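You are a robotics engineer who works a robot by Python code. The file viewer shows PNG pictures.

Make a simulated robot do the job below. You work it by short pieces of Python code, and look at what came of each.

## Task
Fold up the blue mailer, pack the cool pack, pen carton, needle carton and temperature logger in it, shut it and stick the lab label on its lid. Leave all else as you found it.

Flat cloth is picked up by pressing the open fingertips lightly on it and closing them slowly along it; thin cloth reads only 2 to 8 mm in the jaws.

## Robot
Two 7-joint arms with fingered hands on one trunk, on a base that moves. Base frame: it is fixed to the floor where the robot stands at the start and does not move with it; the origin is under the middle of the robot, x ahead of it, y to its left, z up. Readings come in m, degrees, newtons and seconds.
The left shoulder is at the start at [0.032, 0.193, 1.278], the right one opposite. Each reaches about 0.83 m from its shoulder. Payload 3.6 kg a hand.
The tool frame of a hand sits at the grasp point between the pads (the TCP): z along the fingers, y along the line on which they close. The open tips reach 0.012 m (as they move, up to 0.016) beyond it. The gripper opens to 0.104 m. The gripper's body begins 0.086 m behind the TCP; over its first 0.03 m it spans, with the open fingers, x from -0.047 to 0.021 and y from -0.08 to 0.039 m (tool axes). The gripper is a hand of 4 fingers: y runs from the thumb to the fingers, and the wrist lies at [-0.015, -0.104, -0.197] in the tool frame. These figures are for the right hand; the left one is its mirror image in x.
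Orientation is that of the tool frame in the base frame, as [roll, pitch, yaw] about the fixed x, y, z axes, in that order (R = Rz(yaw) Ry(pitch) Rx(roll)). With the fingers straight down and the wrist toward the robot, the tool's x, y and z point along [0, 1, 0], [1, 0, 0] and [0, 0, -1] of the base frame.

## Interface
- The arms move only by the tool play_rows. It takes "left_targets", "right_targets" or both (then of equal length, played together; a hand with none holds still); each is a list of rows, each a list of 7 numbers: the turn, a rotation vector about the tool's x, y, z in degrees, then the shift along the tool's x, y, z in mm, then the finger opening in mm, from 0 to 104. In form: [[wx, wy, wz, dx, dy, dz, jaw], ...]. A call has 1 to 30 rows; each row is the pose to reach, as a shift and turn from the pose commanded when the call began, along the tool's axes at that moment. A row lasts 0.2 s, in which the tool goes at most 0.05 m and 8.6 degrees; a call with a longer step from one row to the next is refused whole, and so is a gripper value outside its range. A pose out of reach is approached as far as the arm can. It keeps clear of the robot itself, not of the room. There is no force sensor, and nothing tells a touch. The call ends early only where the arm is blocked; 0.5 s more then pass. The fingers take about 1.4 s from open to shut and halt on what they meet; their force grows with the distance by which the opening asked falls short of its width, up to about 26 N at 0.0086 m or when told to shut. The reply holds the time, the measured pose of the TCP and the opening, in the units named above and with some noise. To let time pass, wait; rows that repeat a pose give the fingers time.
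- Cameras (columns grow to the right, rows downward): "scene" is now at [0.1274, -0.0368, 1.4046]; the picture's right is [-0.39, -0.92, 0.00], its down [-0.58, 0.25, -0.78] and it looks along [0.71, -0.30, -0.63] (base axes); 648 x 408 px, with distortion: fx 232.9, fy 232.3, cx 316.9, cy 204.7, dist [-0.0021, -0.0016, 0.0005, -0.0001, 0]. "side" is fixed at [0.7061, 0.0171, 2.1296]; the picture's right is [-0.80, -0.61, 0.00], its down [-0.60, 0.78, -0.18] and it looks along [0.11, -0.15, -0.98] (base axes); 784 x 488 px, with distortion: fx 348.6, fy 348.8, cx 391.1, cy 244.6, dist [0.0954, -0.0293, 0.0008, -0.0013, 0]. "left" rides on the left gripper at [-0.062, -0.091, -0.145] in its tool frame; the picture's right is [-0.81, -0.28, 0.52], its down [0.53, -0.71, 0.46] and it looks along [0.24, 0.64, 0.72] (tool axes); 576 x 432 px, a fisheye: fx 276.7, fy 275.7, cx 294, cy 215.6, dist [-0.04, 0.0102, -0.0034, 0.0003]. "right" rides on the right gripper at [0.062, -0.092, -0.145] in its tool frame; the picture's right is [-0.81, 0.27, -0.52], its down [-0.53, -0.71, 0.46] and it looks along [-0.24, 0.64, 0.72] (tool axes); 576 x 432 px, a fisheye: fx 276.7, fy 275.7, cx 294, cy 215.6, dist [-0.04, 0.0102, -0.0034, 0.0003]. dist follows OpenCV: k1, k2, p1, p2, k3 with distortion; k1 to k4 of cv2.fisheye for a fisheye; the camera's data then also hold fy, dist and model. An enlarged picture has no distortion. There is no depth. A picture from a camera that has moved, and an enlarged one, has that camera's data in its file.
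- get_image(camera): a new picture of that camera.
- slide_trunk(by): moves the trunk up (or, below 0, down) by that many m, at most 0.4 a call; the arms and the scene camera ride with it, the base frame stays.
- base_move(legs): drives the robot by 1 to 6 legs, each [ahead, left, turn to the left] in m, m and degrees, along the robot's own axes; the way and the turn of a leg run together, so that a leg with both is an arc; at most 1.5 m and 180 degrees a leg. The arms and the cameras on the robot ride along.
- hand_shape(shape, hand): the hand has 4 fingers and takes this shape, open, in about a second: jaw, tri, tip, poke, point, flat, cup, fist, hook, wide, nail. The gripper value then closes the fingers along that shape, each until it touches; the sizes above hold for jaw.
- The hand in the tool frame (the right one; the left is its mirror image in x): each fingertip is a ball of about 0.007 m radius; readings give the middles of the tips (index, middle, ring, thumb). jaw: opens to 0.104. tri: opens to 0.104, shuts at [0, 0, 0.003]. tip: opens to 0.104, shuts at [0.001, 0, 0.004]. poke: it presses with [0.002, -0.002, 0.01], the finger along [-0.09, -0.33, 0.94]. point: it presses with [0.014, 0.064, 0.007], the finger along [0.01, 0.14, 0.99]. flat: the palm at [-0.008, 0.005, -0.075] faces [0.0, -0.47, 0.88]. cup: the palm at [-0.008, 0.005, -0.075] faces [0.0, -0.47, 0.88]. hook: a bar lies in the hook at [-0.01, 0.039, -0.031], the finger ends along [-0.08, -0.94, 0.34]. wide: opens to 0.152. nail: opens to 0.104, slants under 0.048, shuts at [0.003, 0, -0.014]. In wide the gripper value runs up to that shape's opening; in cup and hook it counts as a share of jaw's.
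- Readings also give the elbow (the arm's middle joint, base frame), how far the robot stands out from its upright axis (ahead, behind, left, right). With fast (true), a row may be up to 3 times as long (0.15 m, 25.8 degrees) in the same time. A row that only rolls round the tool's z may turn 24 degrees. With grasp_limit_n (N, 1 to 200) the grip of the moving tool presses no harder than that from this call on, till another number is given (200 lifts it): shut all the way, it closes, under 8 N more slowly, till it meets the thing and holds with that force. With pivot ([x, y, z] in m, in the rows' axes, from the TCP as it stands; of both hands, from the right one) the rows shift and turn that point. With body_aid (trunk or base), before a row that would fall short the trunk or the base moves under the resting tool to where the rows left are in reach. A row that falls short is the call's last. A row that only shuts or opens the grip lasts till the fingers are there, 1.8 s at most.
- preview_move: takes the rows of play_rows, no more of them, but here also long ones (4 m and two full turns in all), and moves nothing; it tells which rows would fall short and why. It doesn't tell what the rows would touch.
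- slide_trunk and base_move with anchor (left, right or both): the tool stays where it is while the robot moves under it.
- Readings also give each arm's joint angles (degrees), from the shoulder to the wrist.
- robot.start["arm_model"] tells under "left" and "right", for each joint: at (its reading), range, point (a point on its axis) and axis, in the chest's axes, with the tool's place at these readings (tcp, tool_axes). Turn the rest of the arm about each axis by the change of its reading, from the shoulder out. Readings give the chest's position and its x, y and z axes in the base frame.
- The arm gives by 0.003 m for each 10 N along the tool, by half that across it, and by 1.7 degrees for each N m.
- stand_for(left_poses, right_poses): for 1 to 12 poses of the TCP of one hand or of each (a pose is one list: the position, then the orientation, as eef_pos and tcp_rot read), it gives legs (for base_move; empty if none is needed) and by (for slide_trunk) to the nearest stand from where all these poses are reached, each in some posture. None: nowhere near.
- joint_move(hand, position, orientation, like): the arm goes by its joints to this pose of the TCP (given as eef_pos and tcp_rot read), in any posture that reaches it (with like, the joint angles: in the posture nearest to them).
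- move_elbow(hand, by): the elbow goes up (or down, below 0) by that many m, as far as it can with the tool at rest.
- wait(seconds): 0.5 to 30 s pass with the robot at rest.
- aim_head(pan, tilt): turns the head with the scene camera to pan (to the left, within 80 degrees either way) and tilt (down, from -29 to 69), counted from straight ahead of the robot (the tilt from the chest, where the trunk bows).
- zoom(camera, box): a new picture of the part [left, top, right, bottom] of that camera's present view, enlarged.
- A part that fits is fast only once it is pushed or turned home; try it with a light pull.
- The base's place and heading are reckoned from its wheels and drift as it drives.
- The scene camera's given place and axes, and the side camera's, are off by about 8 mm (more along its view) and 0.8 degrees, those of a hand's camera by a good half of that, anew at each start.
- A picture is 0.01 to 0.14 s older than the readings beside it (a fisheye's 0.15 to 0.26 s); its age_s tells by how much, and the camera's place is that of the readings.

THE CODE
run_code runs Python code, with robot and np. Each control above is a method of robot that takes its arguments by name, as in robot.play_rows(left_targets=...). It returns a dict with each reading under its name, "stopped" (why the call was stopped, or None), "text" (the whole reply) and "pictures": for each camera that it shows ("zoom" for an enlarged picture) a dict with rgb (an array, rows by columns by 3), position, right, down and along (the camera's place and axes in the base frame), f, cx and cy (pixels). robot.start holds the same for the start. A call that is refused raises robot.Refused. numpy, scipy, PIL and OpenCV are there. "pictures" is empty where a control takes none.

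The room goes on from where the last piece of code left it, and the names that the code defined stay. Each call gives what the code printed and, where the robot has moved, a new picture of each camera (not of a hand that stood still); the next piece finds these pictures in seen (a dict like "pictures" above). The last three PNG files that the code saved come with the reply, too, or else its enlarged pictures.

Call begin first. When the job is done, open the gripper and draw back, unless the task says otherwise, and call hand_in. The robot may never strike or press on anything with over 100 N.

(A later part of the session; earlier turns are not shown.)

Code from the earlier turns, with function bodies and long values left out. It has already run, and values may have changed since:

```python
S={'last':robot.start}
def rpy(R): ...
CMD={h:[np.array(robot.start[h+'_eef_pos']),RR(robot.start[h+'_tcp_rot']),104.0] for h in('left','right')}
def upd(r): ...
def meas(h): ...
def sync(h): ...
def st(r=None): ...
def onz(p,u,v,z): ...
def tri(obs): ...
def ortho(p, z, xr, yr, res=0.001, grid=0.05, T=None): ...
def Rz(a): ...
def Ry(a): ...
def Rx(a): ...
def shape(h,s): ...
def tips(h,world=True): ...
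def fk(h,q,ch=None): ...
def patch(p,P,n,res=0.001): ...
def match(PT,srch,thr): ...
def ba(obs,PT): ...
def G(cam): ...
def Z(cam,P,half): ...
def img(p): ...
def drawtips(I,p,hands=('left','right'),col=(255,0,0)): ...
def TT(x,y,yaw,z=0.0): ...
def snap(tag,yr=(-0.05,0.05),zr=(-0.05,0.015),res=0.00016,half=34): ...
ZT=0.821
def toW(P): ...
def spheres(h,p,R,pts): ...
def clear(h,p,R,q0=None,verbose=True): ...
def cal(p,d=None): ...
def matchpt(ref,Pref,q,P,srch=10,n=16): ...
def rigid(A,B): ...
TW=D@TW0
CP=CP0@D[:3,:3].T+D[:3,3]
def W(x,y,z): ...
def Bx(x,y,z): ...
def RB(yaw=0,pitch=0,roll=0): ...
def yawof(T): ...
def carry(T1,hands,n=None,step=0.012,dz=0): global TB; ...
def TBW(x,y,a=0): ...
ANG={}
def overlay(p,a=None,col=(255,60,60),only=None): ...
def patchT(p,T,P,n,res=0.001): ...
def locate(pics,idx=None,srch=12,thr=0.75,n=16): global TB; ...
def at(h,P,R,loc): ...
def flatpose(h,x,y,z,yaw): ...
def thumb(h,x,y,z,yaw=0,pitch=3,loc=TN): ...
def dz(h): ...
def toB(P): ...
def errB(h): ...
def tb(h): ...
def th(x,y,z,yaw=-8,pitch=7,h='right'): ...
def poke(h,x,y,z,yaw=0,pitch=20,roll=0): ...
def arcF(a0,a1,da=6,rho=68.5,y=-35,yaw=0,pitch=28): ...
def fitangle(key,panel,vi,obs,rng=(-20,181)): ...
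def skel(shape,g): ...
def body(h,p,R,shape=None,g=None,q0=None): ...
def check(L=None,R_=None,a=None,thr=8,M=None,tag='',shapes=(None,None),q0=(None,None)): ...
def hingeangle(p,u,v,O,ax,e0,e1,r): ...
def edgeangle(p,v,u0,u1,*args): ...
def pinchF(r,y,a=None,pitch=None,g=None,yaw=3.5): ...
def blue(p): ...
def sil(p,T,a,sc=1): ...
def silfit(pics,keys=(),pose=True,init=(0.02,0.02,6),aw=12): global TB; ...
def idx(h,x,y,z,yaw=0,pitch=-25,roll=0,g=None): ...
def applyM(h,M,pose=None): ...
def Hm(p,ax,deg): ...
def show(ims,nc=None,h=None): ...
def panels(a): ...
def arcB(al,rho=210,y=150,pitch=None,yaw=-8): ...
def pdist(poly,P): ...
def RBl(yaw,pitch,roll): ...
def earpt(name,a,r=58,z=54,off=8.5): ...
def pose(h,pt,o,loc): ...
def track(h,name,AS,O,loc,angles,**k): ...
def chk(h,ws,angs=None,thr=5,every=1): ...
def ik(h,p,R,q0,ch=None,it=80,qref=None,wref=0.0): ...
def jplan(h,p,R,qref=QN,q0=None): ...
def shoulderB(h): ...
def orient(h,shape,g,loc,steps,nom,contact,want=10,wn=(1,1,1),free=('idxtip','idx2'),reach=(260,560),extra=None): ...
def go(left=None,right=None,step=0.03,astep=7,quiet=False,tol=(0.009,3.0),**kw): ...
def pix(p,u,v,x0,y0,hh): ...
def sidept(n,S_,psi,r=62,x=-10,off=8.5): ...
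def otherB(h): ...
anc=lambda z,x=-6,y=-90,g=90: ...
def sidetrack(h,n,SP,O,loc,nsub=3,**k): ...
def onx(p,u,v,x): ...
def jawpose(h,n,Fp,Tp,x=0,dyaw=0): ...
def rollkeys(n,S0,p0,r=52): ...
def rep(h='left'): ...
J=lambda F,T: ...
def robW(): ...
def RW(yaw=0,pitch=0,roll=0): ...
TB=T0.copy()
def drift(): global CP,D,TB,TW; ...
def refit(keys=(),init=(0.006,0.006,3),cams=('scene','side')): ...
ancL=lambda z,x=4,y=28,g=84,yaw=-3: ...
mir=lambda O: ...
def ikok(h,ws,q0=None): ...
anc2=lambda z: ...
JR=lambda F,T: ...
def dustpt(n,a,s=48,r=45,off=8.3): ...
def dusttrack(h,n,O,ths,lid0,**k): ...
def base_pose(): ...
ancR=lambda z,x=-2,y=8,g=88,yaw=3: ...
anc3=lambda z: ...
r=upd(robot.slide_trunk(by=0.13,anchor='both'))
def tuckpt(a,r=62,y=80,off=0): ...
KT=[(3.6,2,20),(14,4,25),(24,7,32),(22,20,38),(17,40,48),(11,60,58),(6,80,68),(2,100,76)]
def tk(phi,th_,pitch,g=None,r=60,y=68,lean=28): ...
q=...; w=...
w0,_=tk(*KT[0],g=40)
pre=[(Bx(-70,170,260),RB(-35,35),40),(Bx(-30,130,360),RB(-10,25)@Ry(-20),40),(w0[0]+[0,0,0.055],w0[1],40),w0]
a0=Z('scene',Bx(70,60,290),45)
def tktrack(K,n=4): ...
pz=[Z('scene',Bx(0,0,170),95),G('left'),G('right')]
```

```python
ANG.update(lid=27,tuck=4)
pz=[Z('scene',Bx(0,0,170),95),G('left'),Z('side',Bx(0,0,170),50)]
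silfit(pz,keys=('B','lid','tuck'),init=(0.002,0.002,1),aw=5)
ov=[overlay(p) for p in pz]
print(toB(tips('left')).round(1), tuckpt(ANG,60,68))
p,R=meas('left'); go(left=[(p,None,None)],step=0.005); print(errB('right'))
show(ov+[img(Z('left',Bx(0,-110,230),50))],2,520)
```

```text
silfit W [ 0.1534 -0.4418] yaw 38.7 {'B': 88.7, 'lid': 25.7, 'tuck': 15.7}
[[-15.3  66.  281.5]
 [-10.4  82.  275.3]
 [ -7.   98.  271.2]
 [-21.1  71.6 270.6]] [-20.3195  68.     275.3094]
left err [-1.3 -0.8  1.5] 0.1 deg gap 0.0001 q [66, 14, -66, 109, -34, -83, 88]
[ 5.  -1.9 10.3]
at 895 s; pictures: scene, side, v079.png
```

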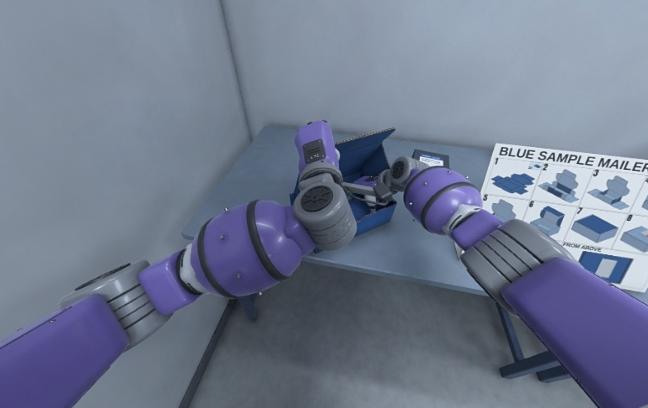

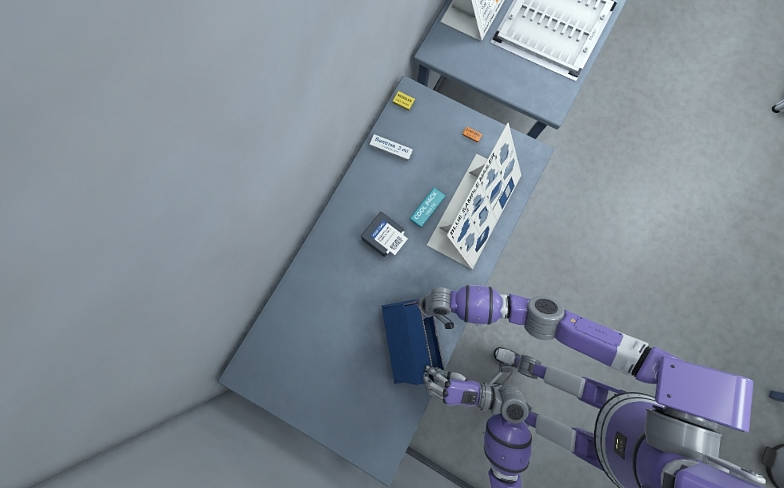

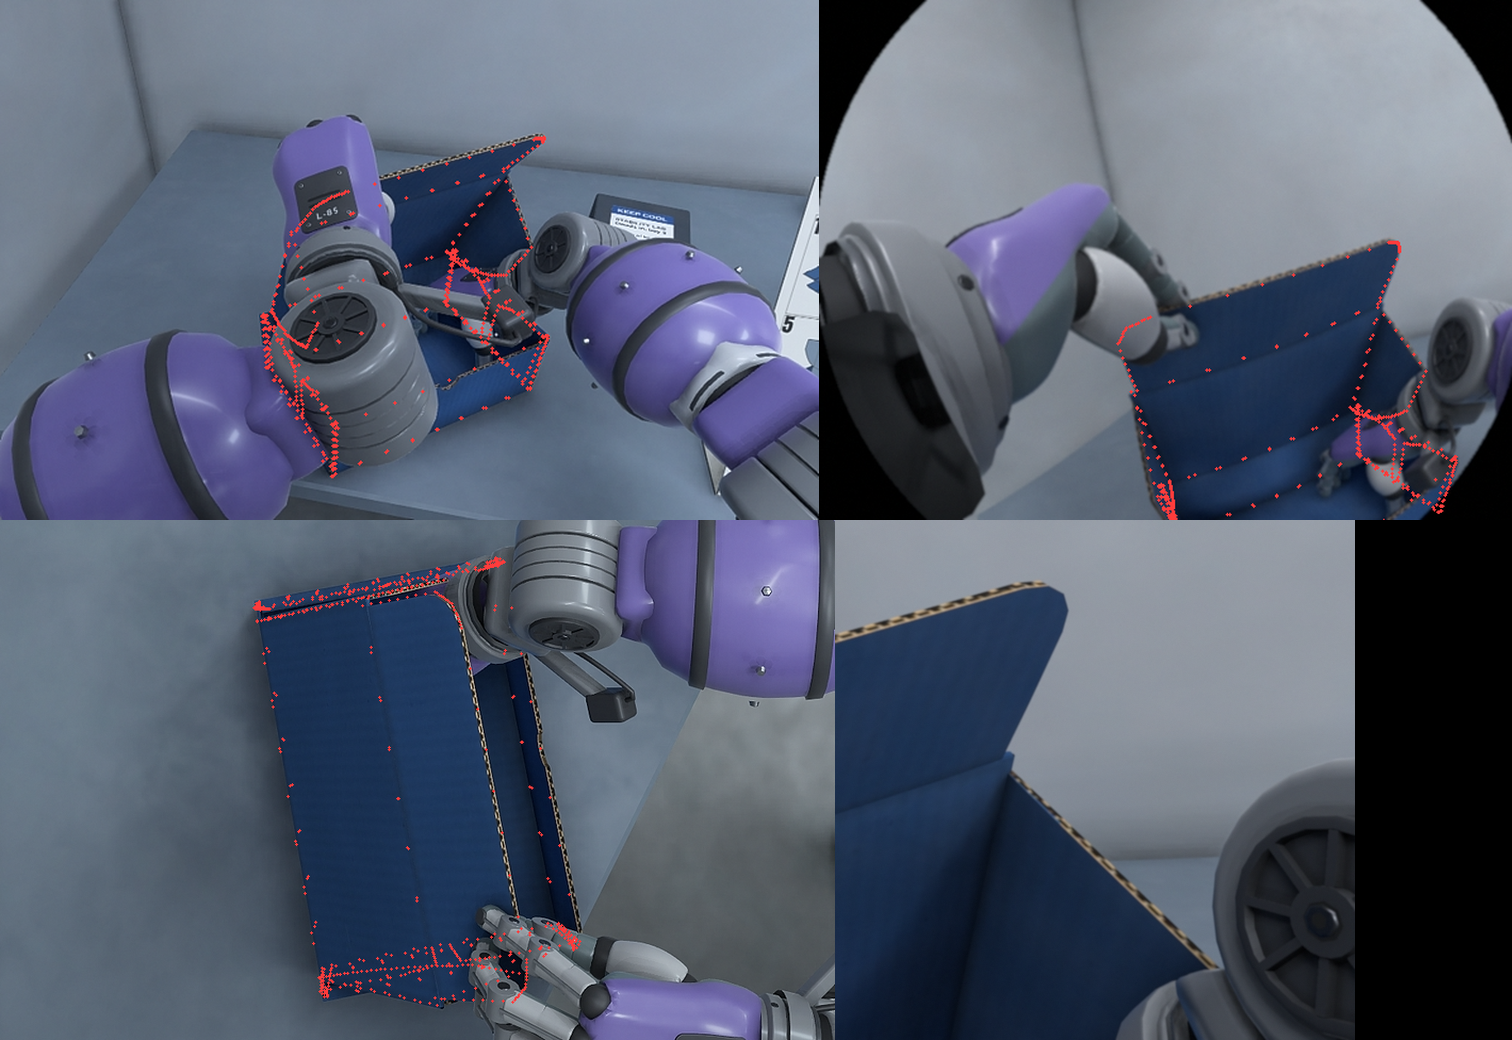

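```python
KT2=[(24,16,48),(23,20,66),(20,30,73),(15,42,78),(7,60,82),(-2,80,84),(-8,98,85)]
q=(None,None)
for k in KT2:
    w,a_=tk(*k,g=0); q=check(w,None,a_,thr=4,q0=q,tag=k)
ws=tktrack(KT2[:3]); print(ikok('left',ws))
for i in range(0,len(ws),2):
    go(left=ws[i:i+2],step=0.01,astep=4,tol=(0.012,4))
ANG.update(tk(*KT2[2])[1])
pz=[Z('scene',Bx(0,0,170),95),G('left'),Z('side',Bx(0,0,170),50)]
silfit(pz,keys=('B','lid','tuck'),init=(0.002,0.002,1),aw=5)
show([overlay(p) for p in pz],3,480); print(errB('right'))
```

```text
(24, 16, 48) L q=[66, 13, -66, 108, -35, -84, 88] |tuck:thbtip -1,idxtip 0,midtip 1
(23, 20, 66) L q=[65, 15, -74, 102, -55, -80, 95] |tuck:thbtip -2,idxtip -1,idx2 0
(20, 30, 73) L q=[65, 16, -77, 98, -63, -79, 99] |tuck:thbtip -2,idxtip -1,idx2 0
(15, 42, 78) L q=[66, 16, -79, 93, -68, -78, 103] |tuck:thbtip -2,idxtip -1,idx2 0
(7, 60, 82) L q=[67, 16, -80, 88, -72, -77, 108] |tuck:thbtip -1,idxtip -1,idx2 1
(-2, 80, 84) L q=[68, 16, -81, 81, -75, -75, 114] |tuck:thbtip -1,idxtip 0,midtip 1
(-8, 98, 85) L q=[68, 15, -82, 75, -77, -75, 119] |tuck:thbtip -1,midtip 0,ringtip 0
True
left err [-2.5  2.8  0.6] 0.3 deg gap 0.0001 q [64, 15, -70, 106, -45, -81, 91]
left err [-1.7  2.6  1.4] 0.6 deg gap 0.0001 q [64, 15, -74, 102, -55, -79, 95]
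left err [-2.6  2.7  0.8] 0.5 deg gap 0.0001 q [65, 16, -76, 100, -59, -80, 97]
left err [-2.5  3.4  1.7] 0.5 deg gap 0.0001 q [65, 16, -78, 98, -63, -79, 99]
silfit W [ 0.1534 -0.4415] yaw 38.9 {'B': 89.2, 'lid': 21.4, 'tuck': 31.3}
scaled 0.8767881864328565
[ 4.8 -2.8  9.8]
at 899 s; pictures: scene, right, left, side, v080.png
```

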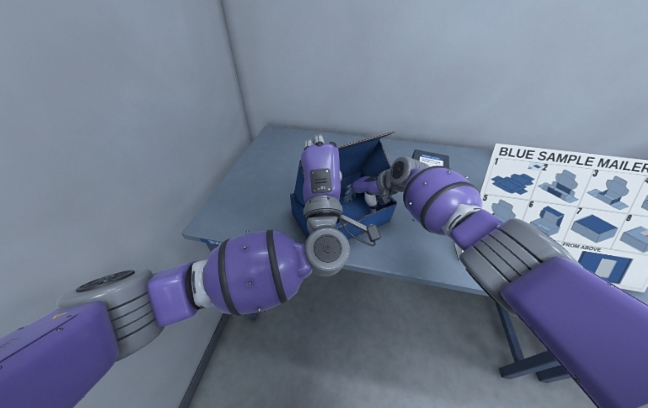

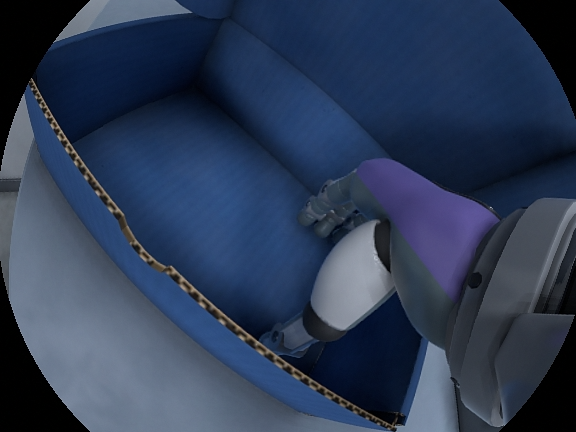

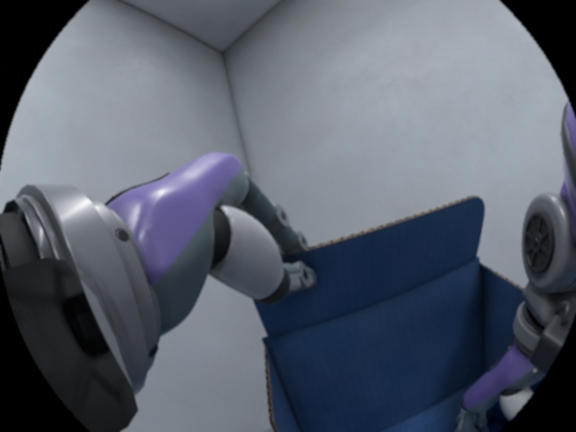

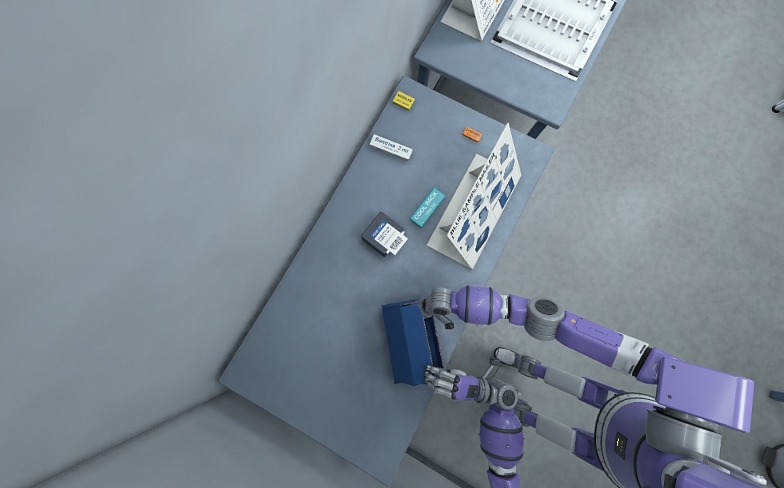

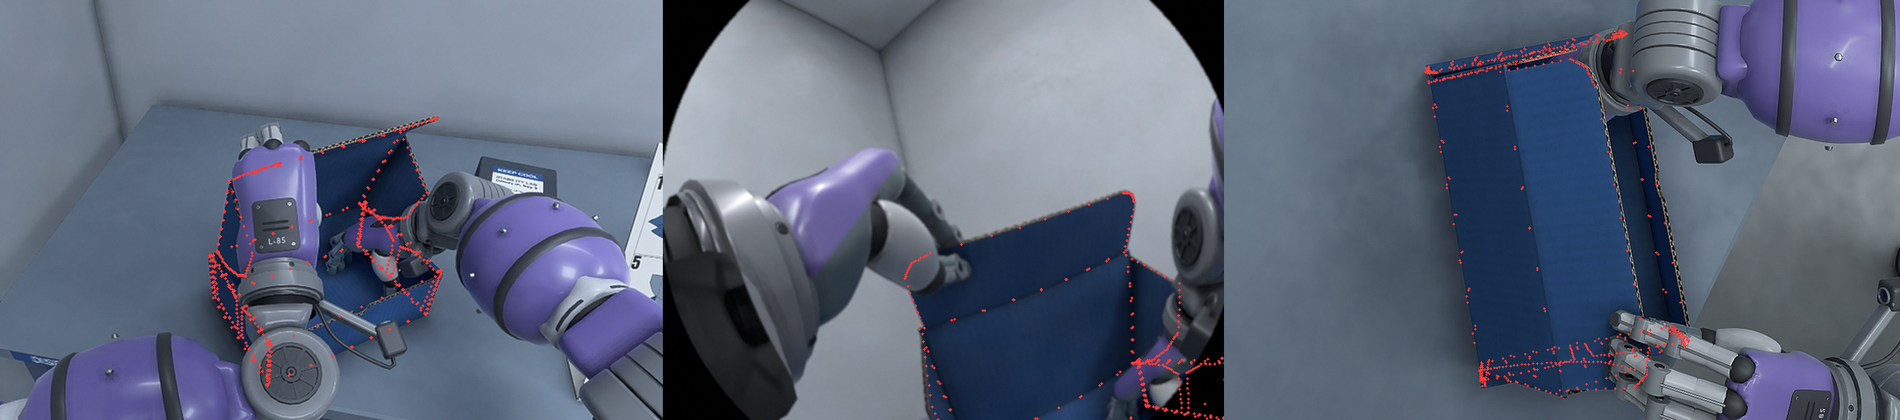

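```python
ws=tktrack(KT2[2:])
for i in range(0,len(ws),4):
    go(left=ws[i:i+4],step=0.008,astep=4,tol=(0.012,4))
ANG.update(tk(*KT2[-1])[1])
pz=[Z('scene',Bx(0,0,170),95),G('left'),Z('side',Bx(0,0,170),50)]
silfit(pz,keys=('B','lid','tuck'),init=(0.002,0.002,1),aw=5)
show([overlay(p) for p in pz],3,480); print(errB('right'))
```

```text
left err [-2.5  3.1  1.4] 0.4 deg gap 0.0001 q [65, 16, -79, 94, -68, -78, 102]
left err [-3.2  1.   2.7] 0.2 deg gap 0.0001 q [66, 16, -80, 89, -72, -77, 107]
left err [-3.6  1.4  3.8] 0.4 deg gap 0.0001 q [67, 16, -80, 82, -76, -76, 113]
left err [-4.7  1.8  4.9] 0.6 deg gap 0.0001 q [68, 15, -82, 76, -77, -76, 118]
silfit W [ 0.154  -0.4412] yaw 39.0 {'B': 90.2, 'lid': -6.4, 'tuck': 95.8}
scaled 0.8767881864328565
[ 3.5 -0.7 12.2]
at 905 s; pictures: scene, right, left, side, v081.png
```

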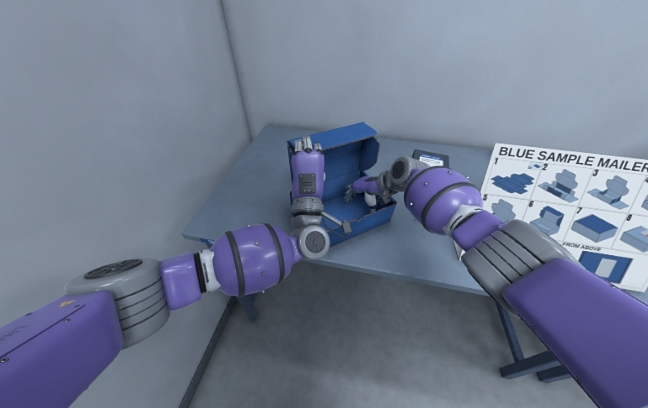

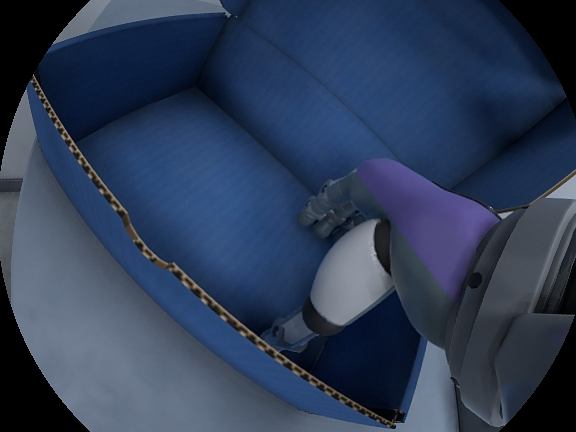

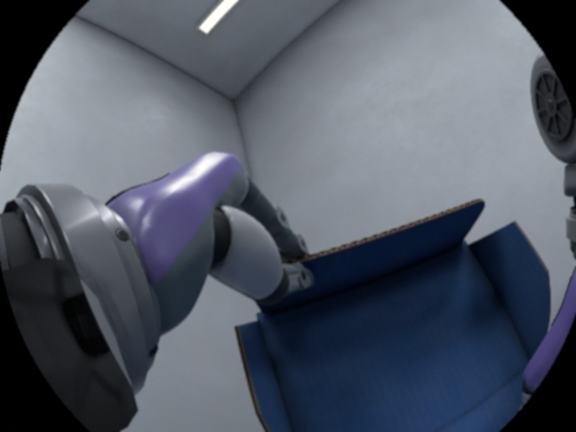

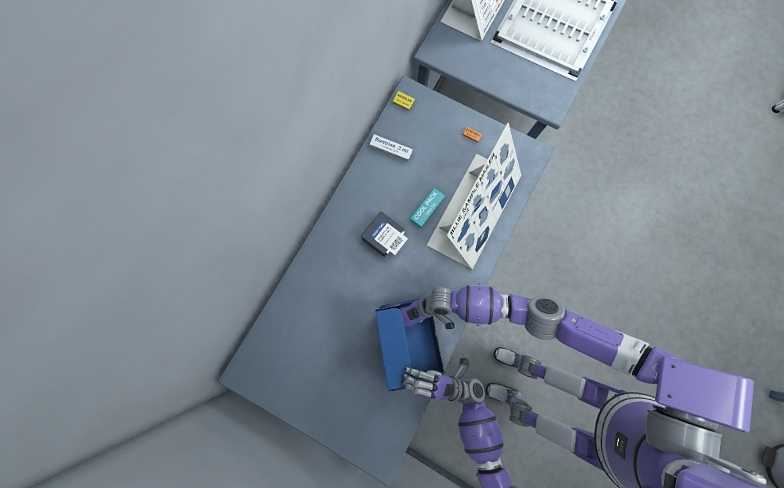

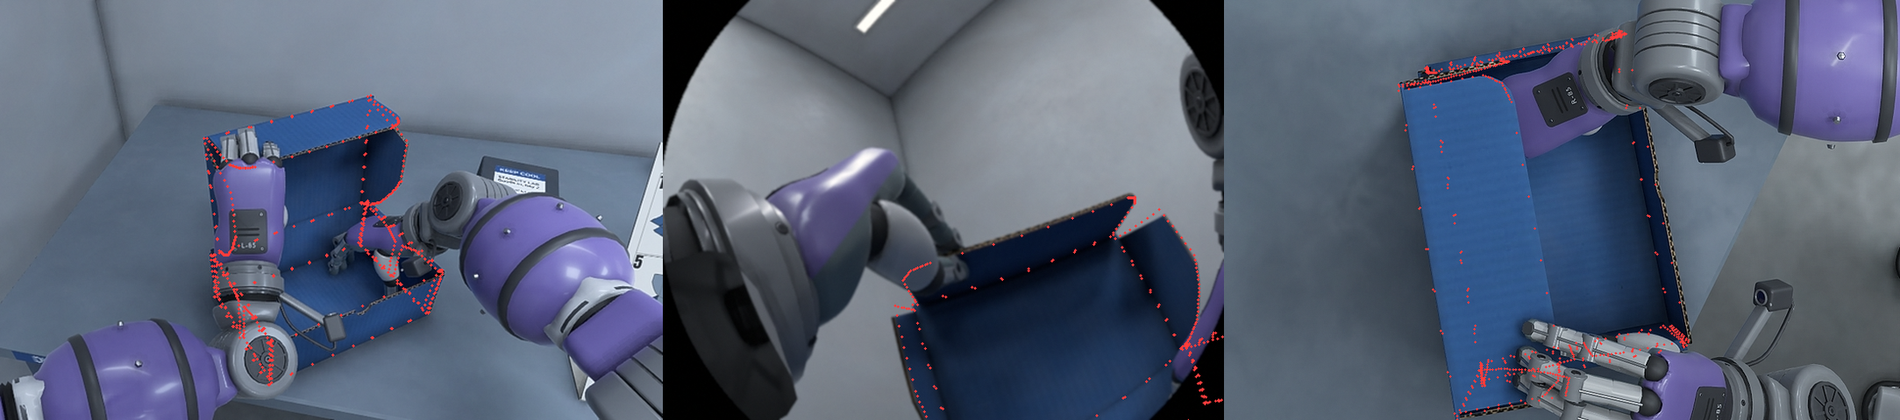

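```python
KT3=[KT2[-1],(-2,80,80),(2,64,68)]
ws=tktrack(KT3)
for i in range(0,len(ws),4): go(left=ws[i:i+4],step=0.008,astep=4,tol=(0.012,4))
go(left=[(None,None,36)]); upd(robot.wait(seconds=0.5))
p,R,_=CMD['left']; u=TB[:3,:3]@np.array([-np.sin(np.radians(66)),0,np.cos(np.radians(66))])
go(left=[(p+u*0.045,None,None)],step=0.015)
go(left=[(Bx(-70,150,270),RB(-30,50),40)])
ANG.update(lid=2,tuck=64)
pz=[Z('scene',Bx(0,0,170),95),G('left'),Z('side',Bx(0,0,170),50)]
silfit(pz,keys=('B','lid','tuck'),init=(0.002,0.002,1),aw=5)
show([overlay(p) for p in pz],3,480); print(errB('right'))
```

```text
left err [-2.   1.6  1.4] 0.5 deg gap 0.0001 q [67, 16, -80, 85, -71, -75, 111]
left err [-0.9  2.1  0.9] 0.2 deg gap 0.0001 q [67, 17, -74, 95, -56, -74, 100]
left err [-0.5  1.9  0.7] 0.2 deg gap 0.037 q [67, 17, -74, 95, -56, -74, 101]
left err [-0.6  2.3  0.7] 0.2 deg gap 0.037 q [66, 15, -75, 102, -56, -80, 94]
left err [-0.2  1.7 -0.5] 0.1 deg gap 0.0403 q [64, 29, -72, 131, -30, -88, 71]
silfit W [ 0.1534 -0.4413] yaw 38.7 {'B': 85.1, 'lid': 6.1, 'tuck': 69.5}
scaled 0.8767881864328565
[ 5.5 -2.2  9.7]
at 912 s; pictures: scene, left, side, v082.png
```

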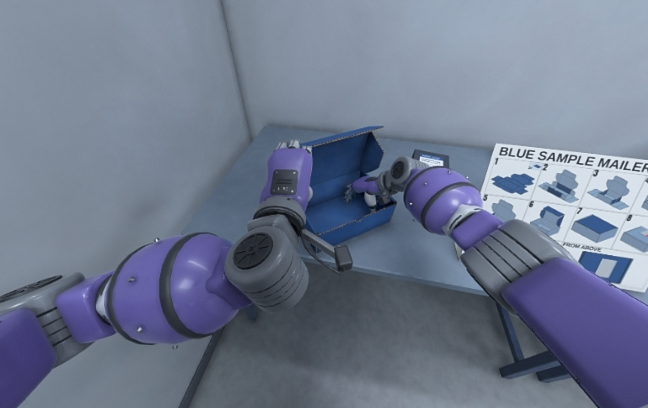

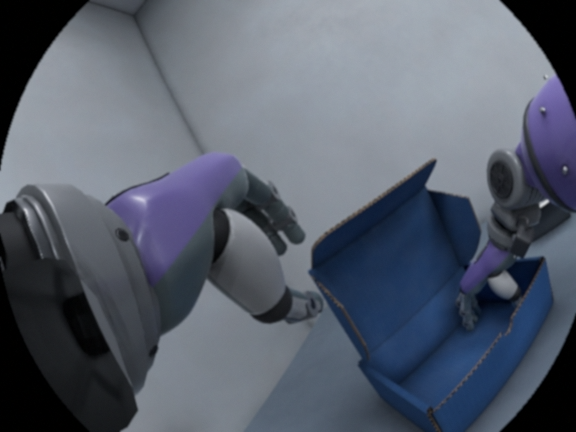

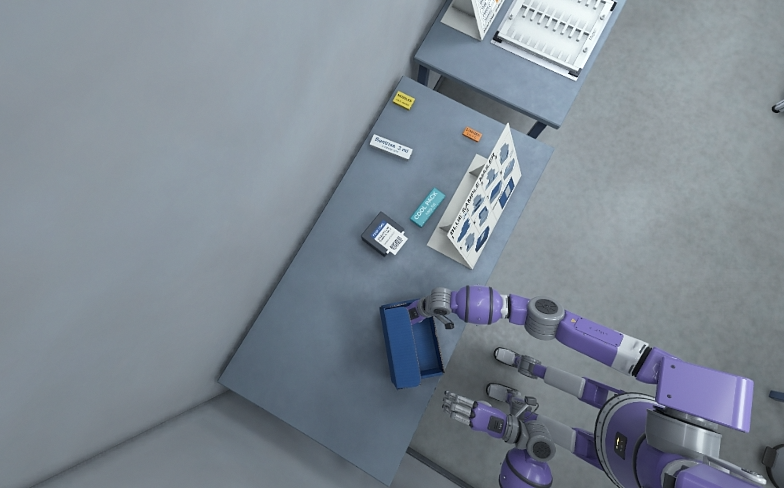

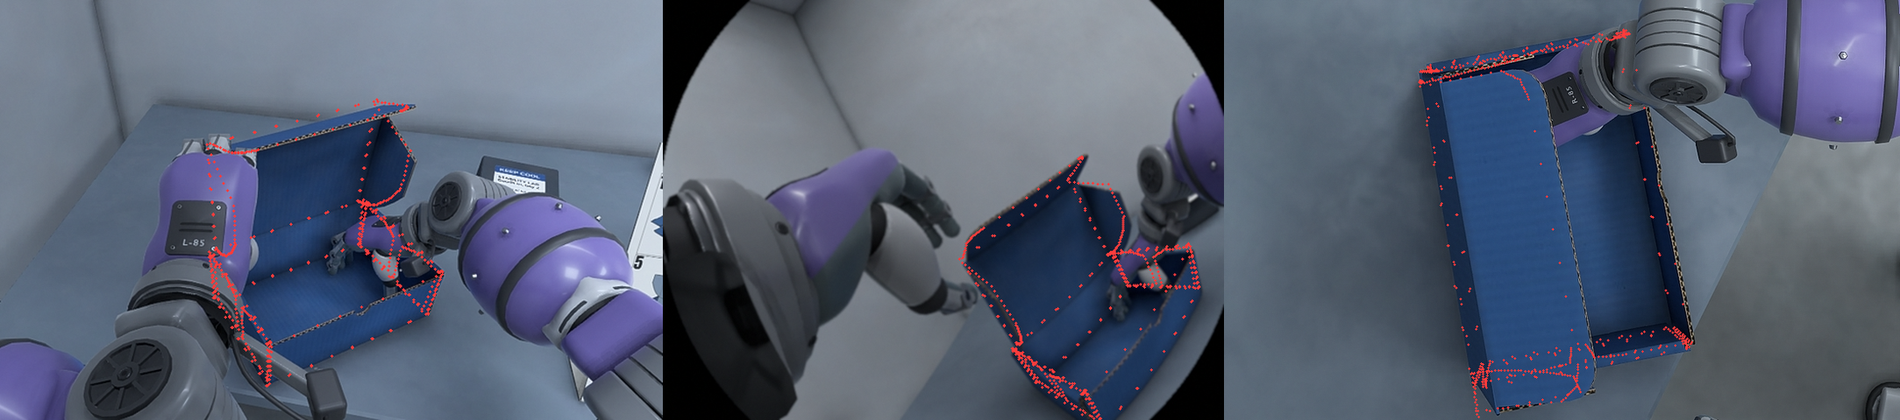

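```python
go(right=[anc3(30)],step=0.01)
wr=[(Bx(-20,-50,60),RB(10,0),50),(Bx(-40,-40,125),RB(5,5),50),(Bx(-130,-50,160),RB(0,12),50)]
ANG.update(B=90,lid=6,tuck=62)
chk('right',wr,thr=10); go(right=wr,step=0.02)
pz=[Z('scene',Bx(0,0,170),95),G('left'),G('right'),Z('side',Bx(0,0,170),50)]
silfit(pz,keys=('lid','tuck','DL','DR'),init=(0.002,0.002,1),aw=4)
zs=Z('side',W(0.40,-1.0,ZT),120)
show([overlay(pz[2]),img(zs)],2,640)
I=ortho(zs,ZT+0.02,(0.0,0.70),(-1.40,-0.60),res=0.0008,grid=0.05,T=TW); show([I],1,1000)
```

```text
right err [ 0.3 -2.6  0.9] 0.4 deg gap 0.0903 q [74, 20, -47, 44, 67, -52, -35]
0 R q=[71, 26, -49, 62, 60, -55, -17]
1 R q=[69, 34, -47, 83, 54, -59, 1]
2 R q=[55, 53, -39, 110, 51, -55, 16]
right err [ 1.  -1.4 -1.5] 0.3 deg gap 0.0499 q [54, 52, -38, 110, 51, -55, 15]
silfit W [ 0.1544 -0.4409] yaw 38.2 {'lid': 3.7, 'tuck': 62.5, 'DL': 88.9, 'DR': 91.8}
at 916 s; pictures: scene, right, side, v083.png, v084.png
```

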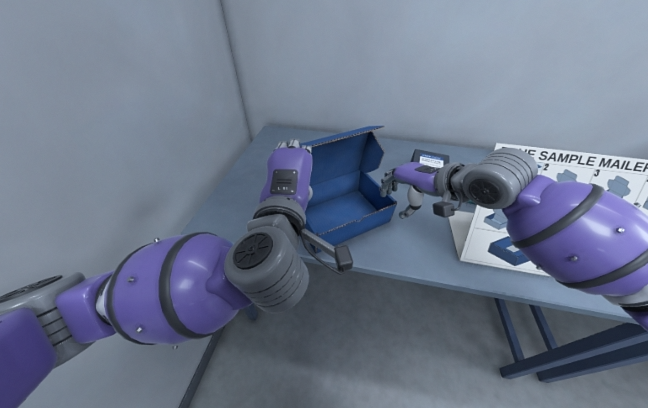

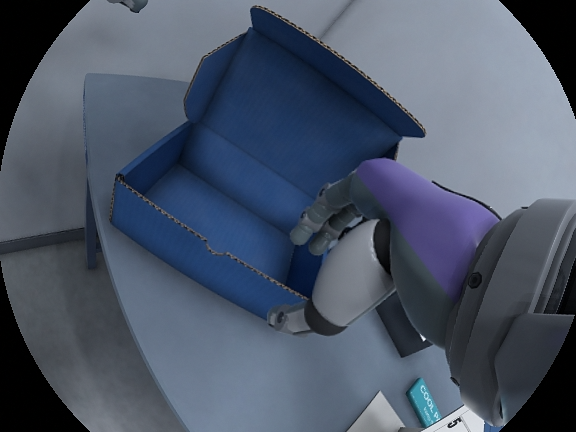

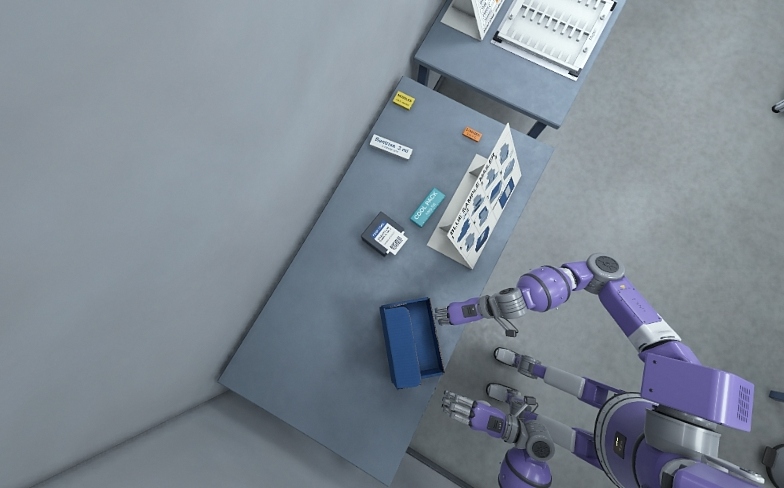

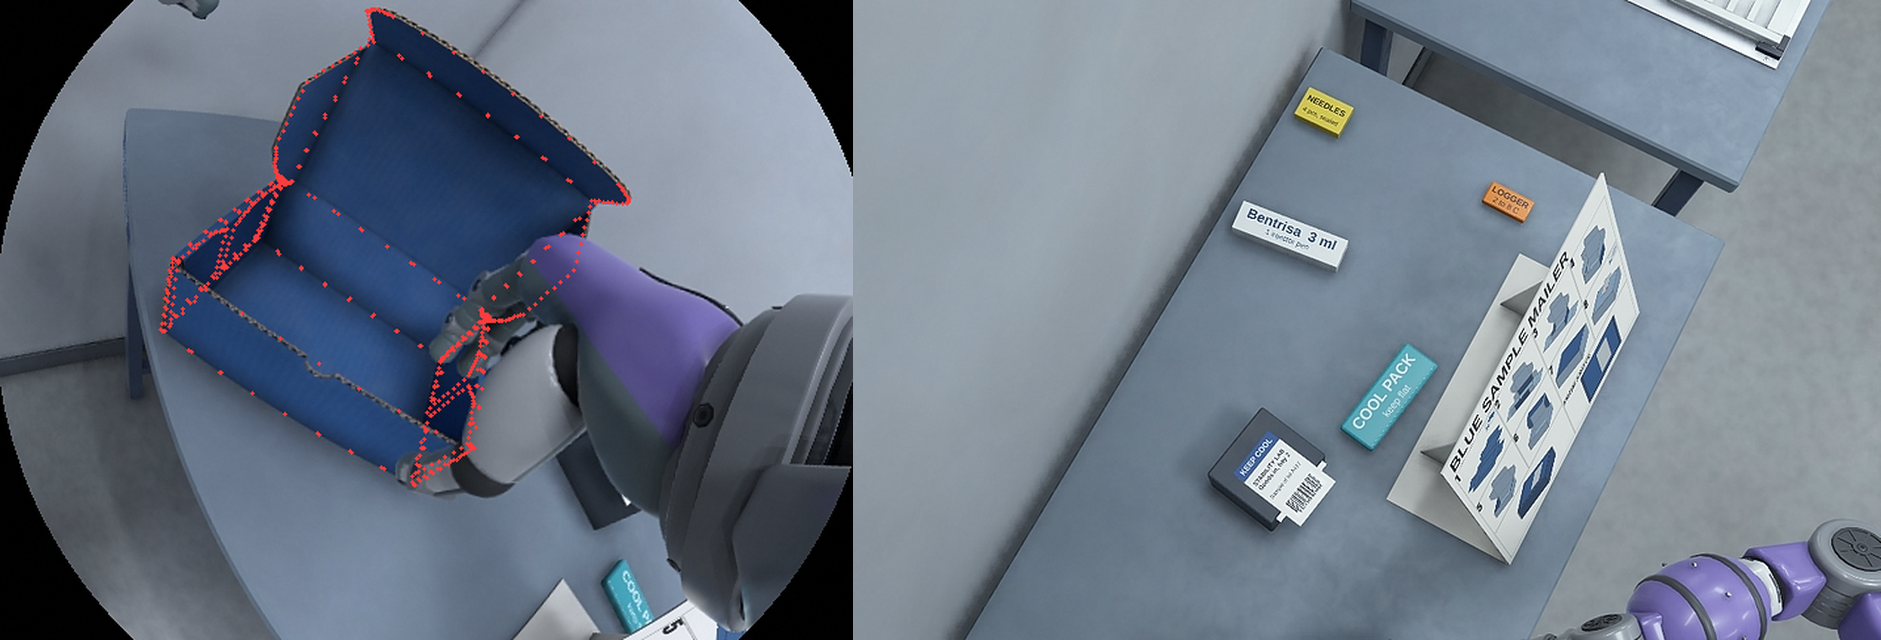

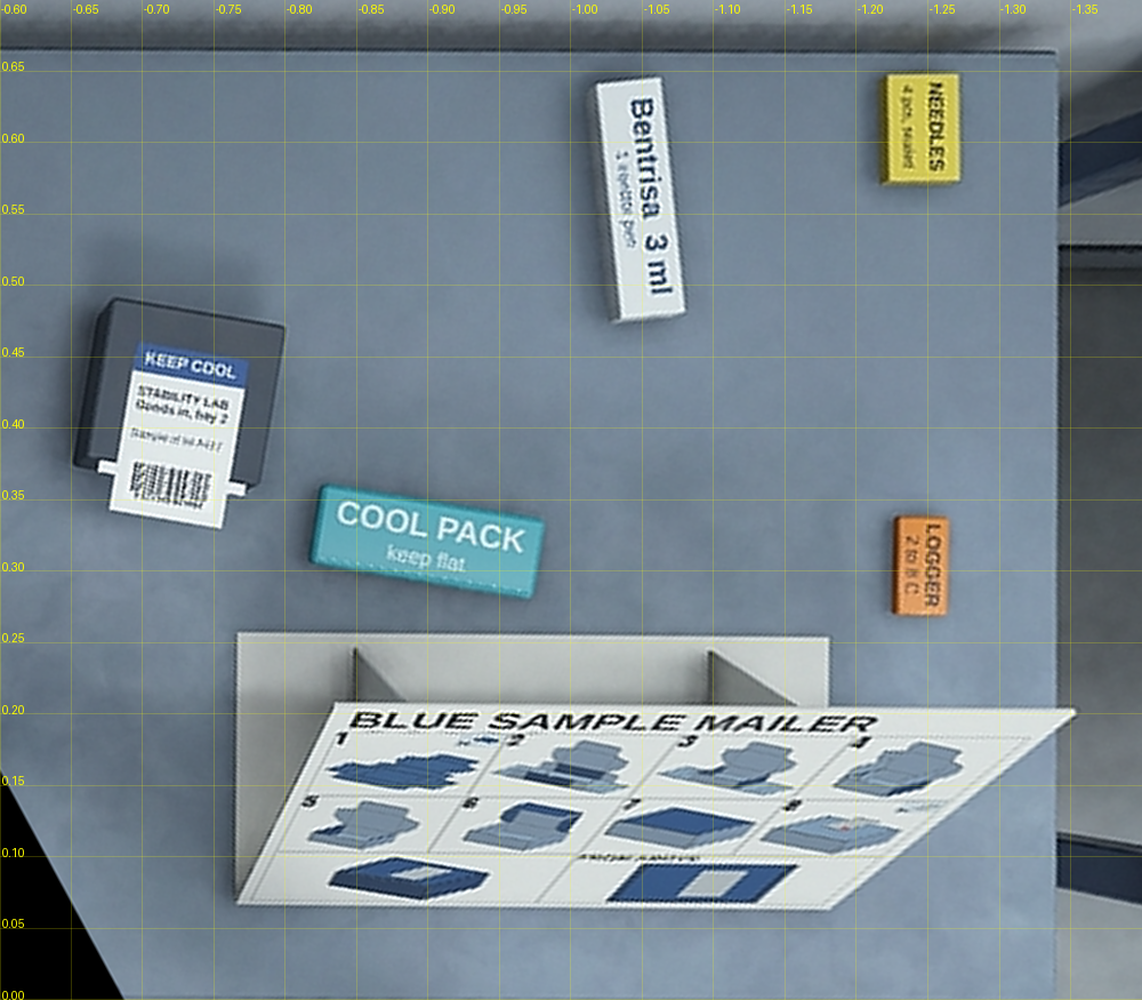

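```python
pd=G('side'); ps=G('scene')
c,hd=base_pose(); print('chest',robW())
Rb=Rz(np.degrees(hd))
for nm,(u,v,z) in {'rtoe':(493,351,0.03),'ltoe':(487,390,0.03),'rheel':(545,375,0.05)}.items():
    P=onz(pd,u,v,z); print(nm,toW(P)[0].round(3),((P-c)@Rb).round(3))
print(S['last']['stands out'],S['last']['trunk travel left (down, up)'])
ITEM={'pack':(0.3213,-0.899,-9,157,55.5),'pen':(0.5616,-1.0485,95.9,166,46),'needles':(0.6106,-1.246,90,75,52),'logger':(0.3045,-1.245,89,68,37)}
def P6(p,R): return [float(x) for x in list(p)+list(rpy(R))]
for k,lean in (('pen',40),('needles',40),('logger',10)):
    x,y,yaw,_,_=ITEM[k]; R=RW(yaw)@Ry(-lean)
    print(k,'wrist',toW(W(x,y,ZT+0.012)+R@[-0.015,-0.104,-0.197]))
    r=robot.stand_for(right_poses=[P6(W(x,y,ZT+0.012),R)]); print(r['text'] if r else r)
zz=Z('scene',W(0.1,-1.25,0.45),110); z2=Z('side',np.r_[c[:2],0.8]+Rb@[0.1,0,0],110)
show([img(zz),img(z2)],2,590)
```

```text
chest (array([-0.453, -0.478,  1.261]), np.float64(11.4), [[0.88, 0.34, -0.33], [-0.36, 0.93, -0.0], [0.3, 0.12, 0.95]])
rtoe [-0.358 -0.572  0.03 ] [ 0.074 -0.112 -1.231]
ltoe [-0.414 -0.369  0.03 ] [ 0.059  0.099 -1.231]
rheel [-0.652 -0.596  0.05 ] [-0.218 -0.077 -1.211]
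[0.6, 0.26, 0.387, 0.507] [-0.48, 0.057]
pen wrist [[ 0.4578 -1.1638  0.9936]]
legs: [[0.375, -0.375, 0.0]]
by: -0.1
needles wrist [[ 0.4955 -1.35    0.9936]]
legs: [[0.3, -0.6, 0.0]]
by: -0.2
logger wrist [[ 0.2833 -1.3486  1.0296]]
legs: [[0.3, -0.45, 0.0]]
by: 0.0
at 916 s; pictures: scene, side, v085.png
```

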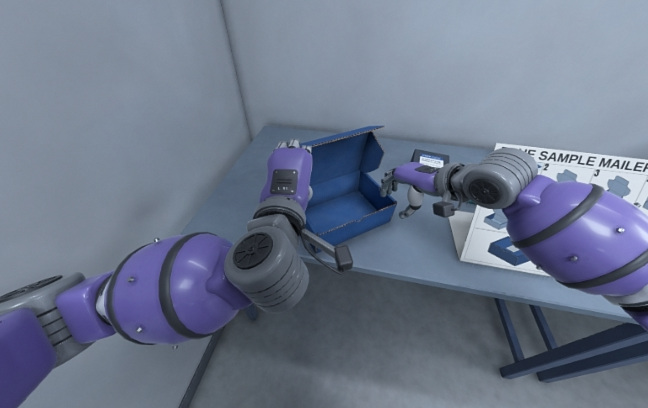

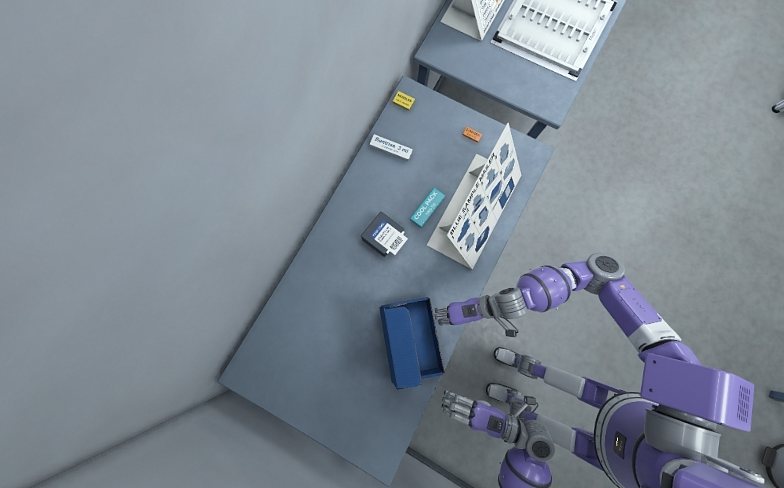

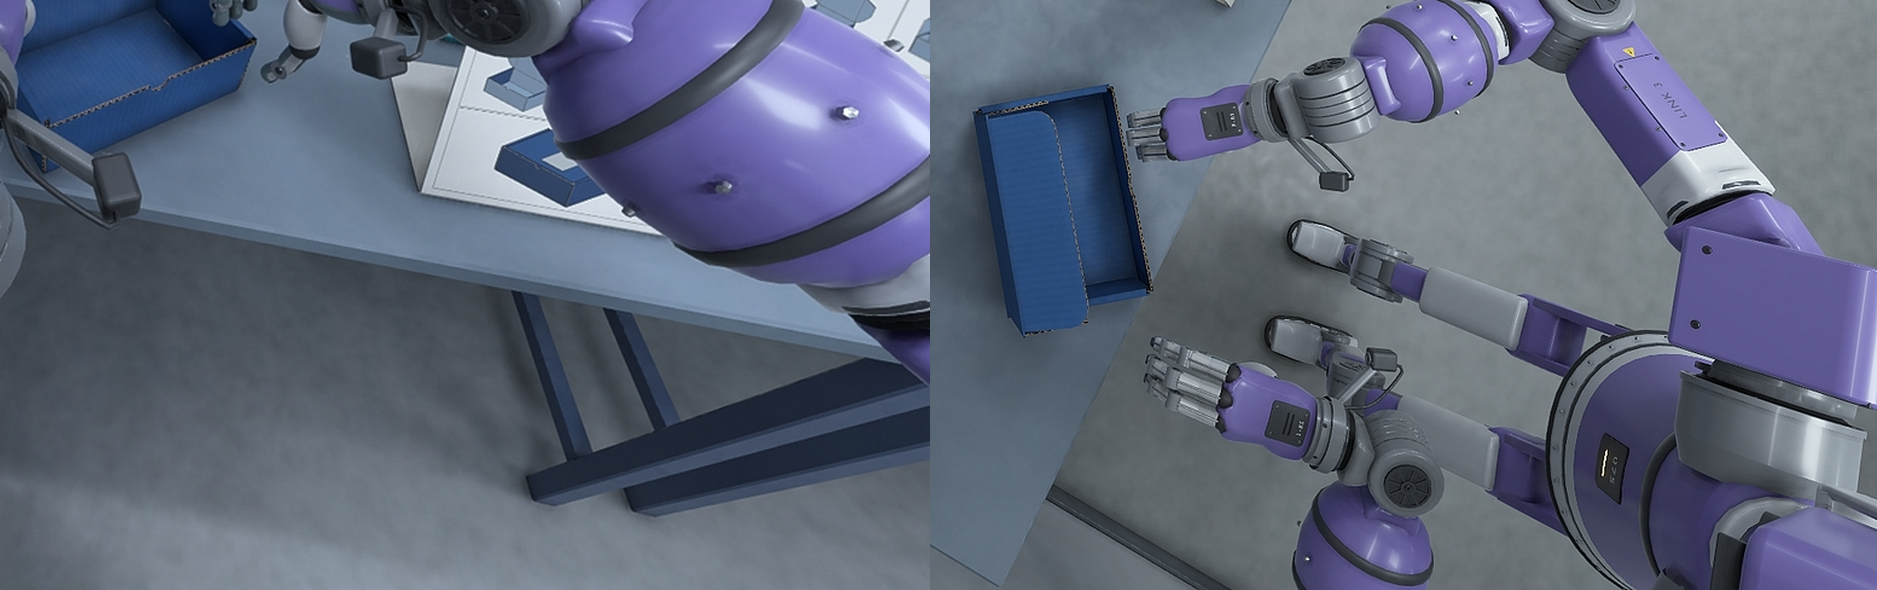

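```python
upd(robot.aim_head(pan=0,tilt=69))
ps=G('scene'); print(np.round(ps['along'],2),toW(np.array(ps['position'])))
z2=Z('side',np.r_[c[:2],0.9],75)
show([img(ps),img(z2)],2,590); print(ps['rgb'].shape,z2['rgb'].shape)
```

```text
[ 0.33  0.12 -0.93] [[-0.358  -0.4653  1.326 ]]
(408, 648, 3) (488, 784, 3)
at 918 s; pictures: scene, side, v086.png
```

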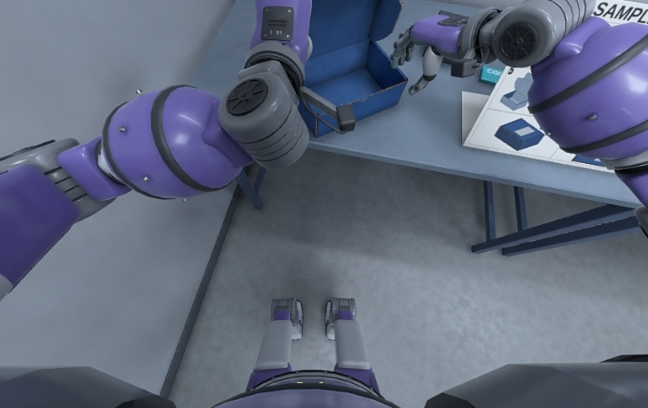

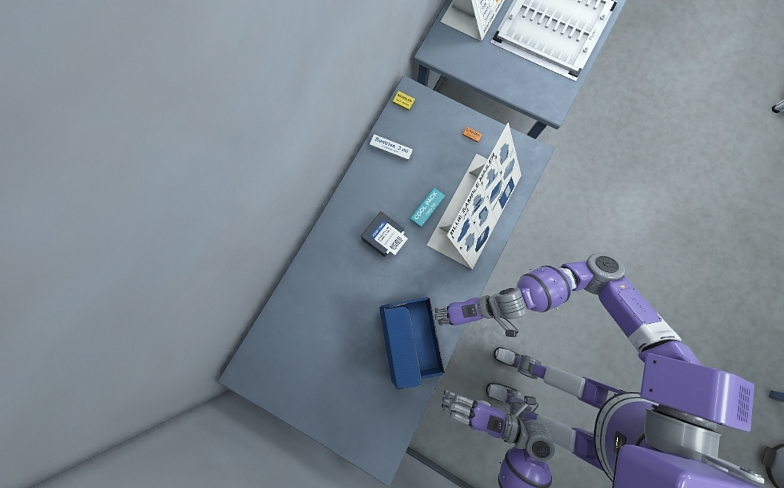

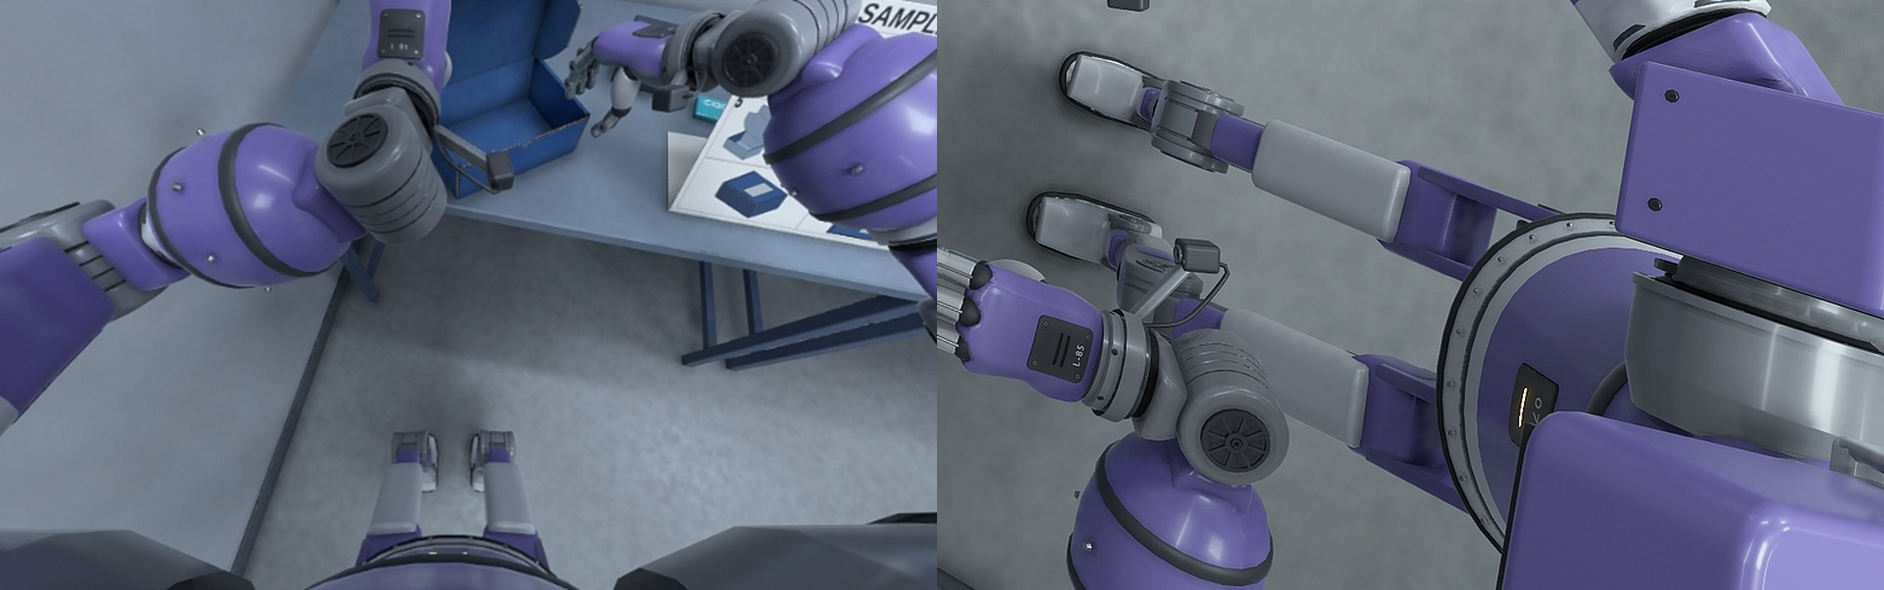

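```python
k=488/590
for nm,ob in {'disc':[(ps,315,370),(z2,(1441-937)*k,345*k)],'rknee':[(ps,341,298),(z2,(1158-937)*k,115*k)],'rthigh':[(ps,349,322),(z2,(1262-937)*k,150*k)]}.items():
    P,e=tri(ob); print(nm,((P-np.r_[c[:2],0])@Rb).round(3),e)
for nm,(u,v) in {'leg1':(474,252),'leg1b':(472,246),'leg2':(503,255),'legL':(258,208)}.items(): print(nm,toW(onz(ps,u,v,0.0))[0].round(3))
print(np.round(fk('right',S['last']['right_joint angles'])[2][1]-c,3)@Rb, np.round(fk('left',S['last']['left_joint angles'])[2][1]-c,3)@Rb)
pts=fk('right',S['last']['right_joint angles'])[2]; print([round(float(np.linalg.norm(pts[i]-pts[j])),3) for i,j in((1,3),(3,5))])
print(robot.start['chest position'],robot.start['chest axes'],robot.start['trunk travel left (down, up)'])
print(toW(CP).min(0),toW(CP).max(0),len(CP))
upd(robot.aim_head(pan=-20,tilt=45))
```

```text
disc [-0.017 -0.008  0.9  ] [0.0016, 0.0016]
rknee [ 0.078 -0.1    0.453] [0.003, 0.003]
rthigh [ 0.018 -0.104  0.592] [0.0009, 0.0009]
leg1 [ 0.033 -1.309  0.   ]
leg1b [ 0.066 -1.299  0.   ]
leg2 [ 0.048 -1.471  0.   ]
legL [ 0.047 -0.032  0.   ]
[ 0.0183 -0.1928 -0.006 ] [ 0.0181  0.1926 -0.006 ]
[0.313, 0.289]
[0.0136, -0.0004, 1.2826] [[0.9651, 0.0, -0.262], [0.0, 1.0, 0.0], [0.262, 0.0, 0.9651]] [-0.5, 0.036]
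[ 0.0613 -1.1914  0.821 ] [ 0.2084 -0.7676  1.0948] 352
at 919 s; pictures: scene, side
```

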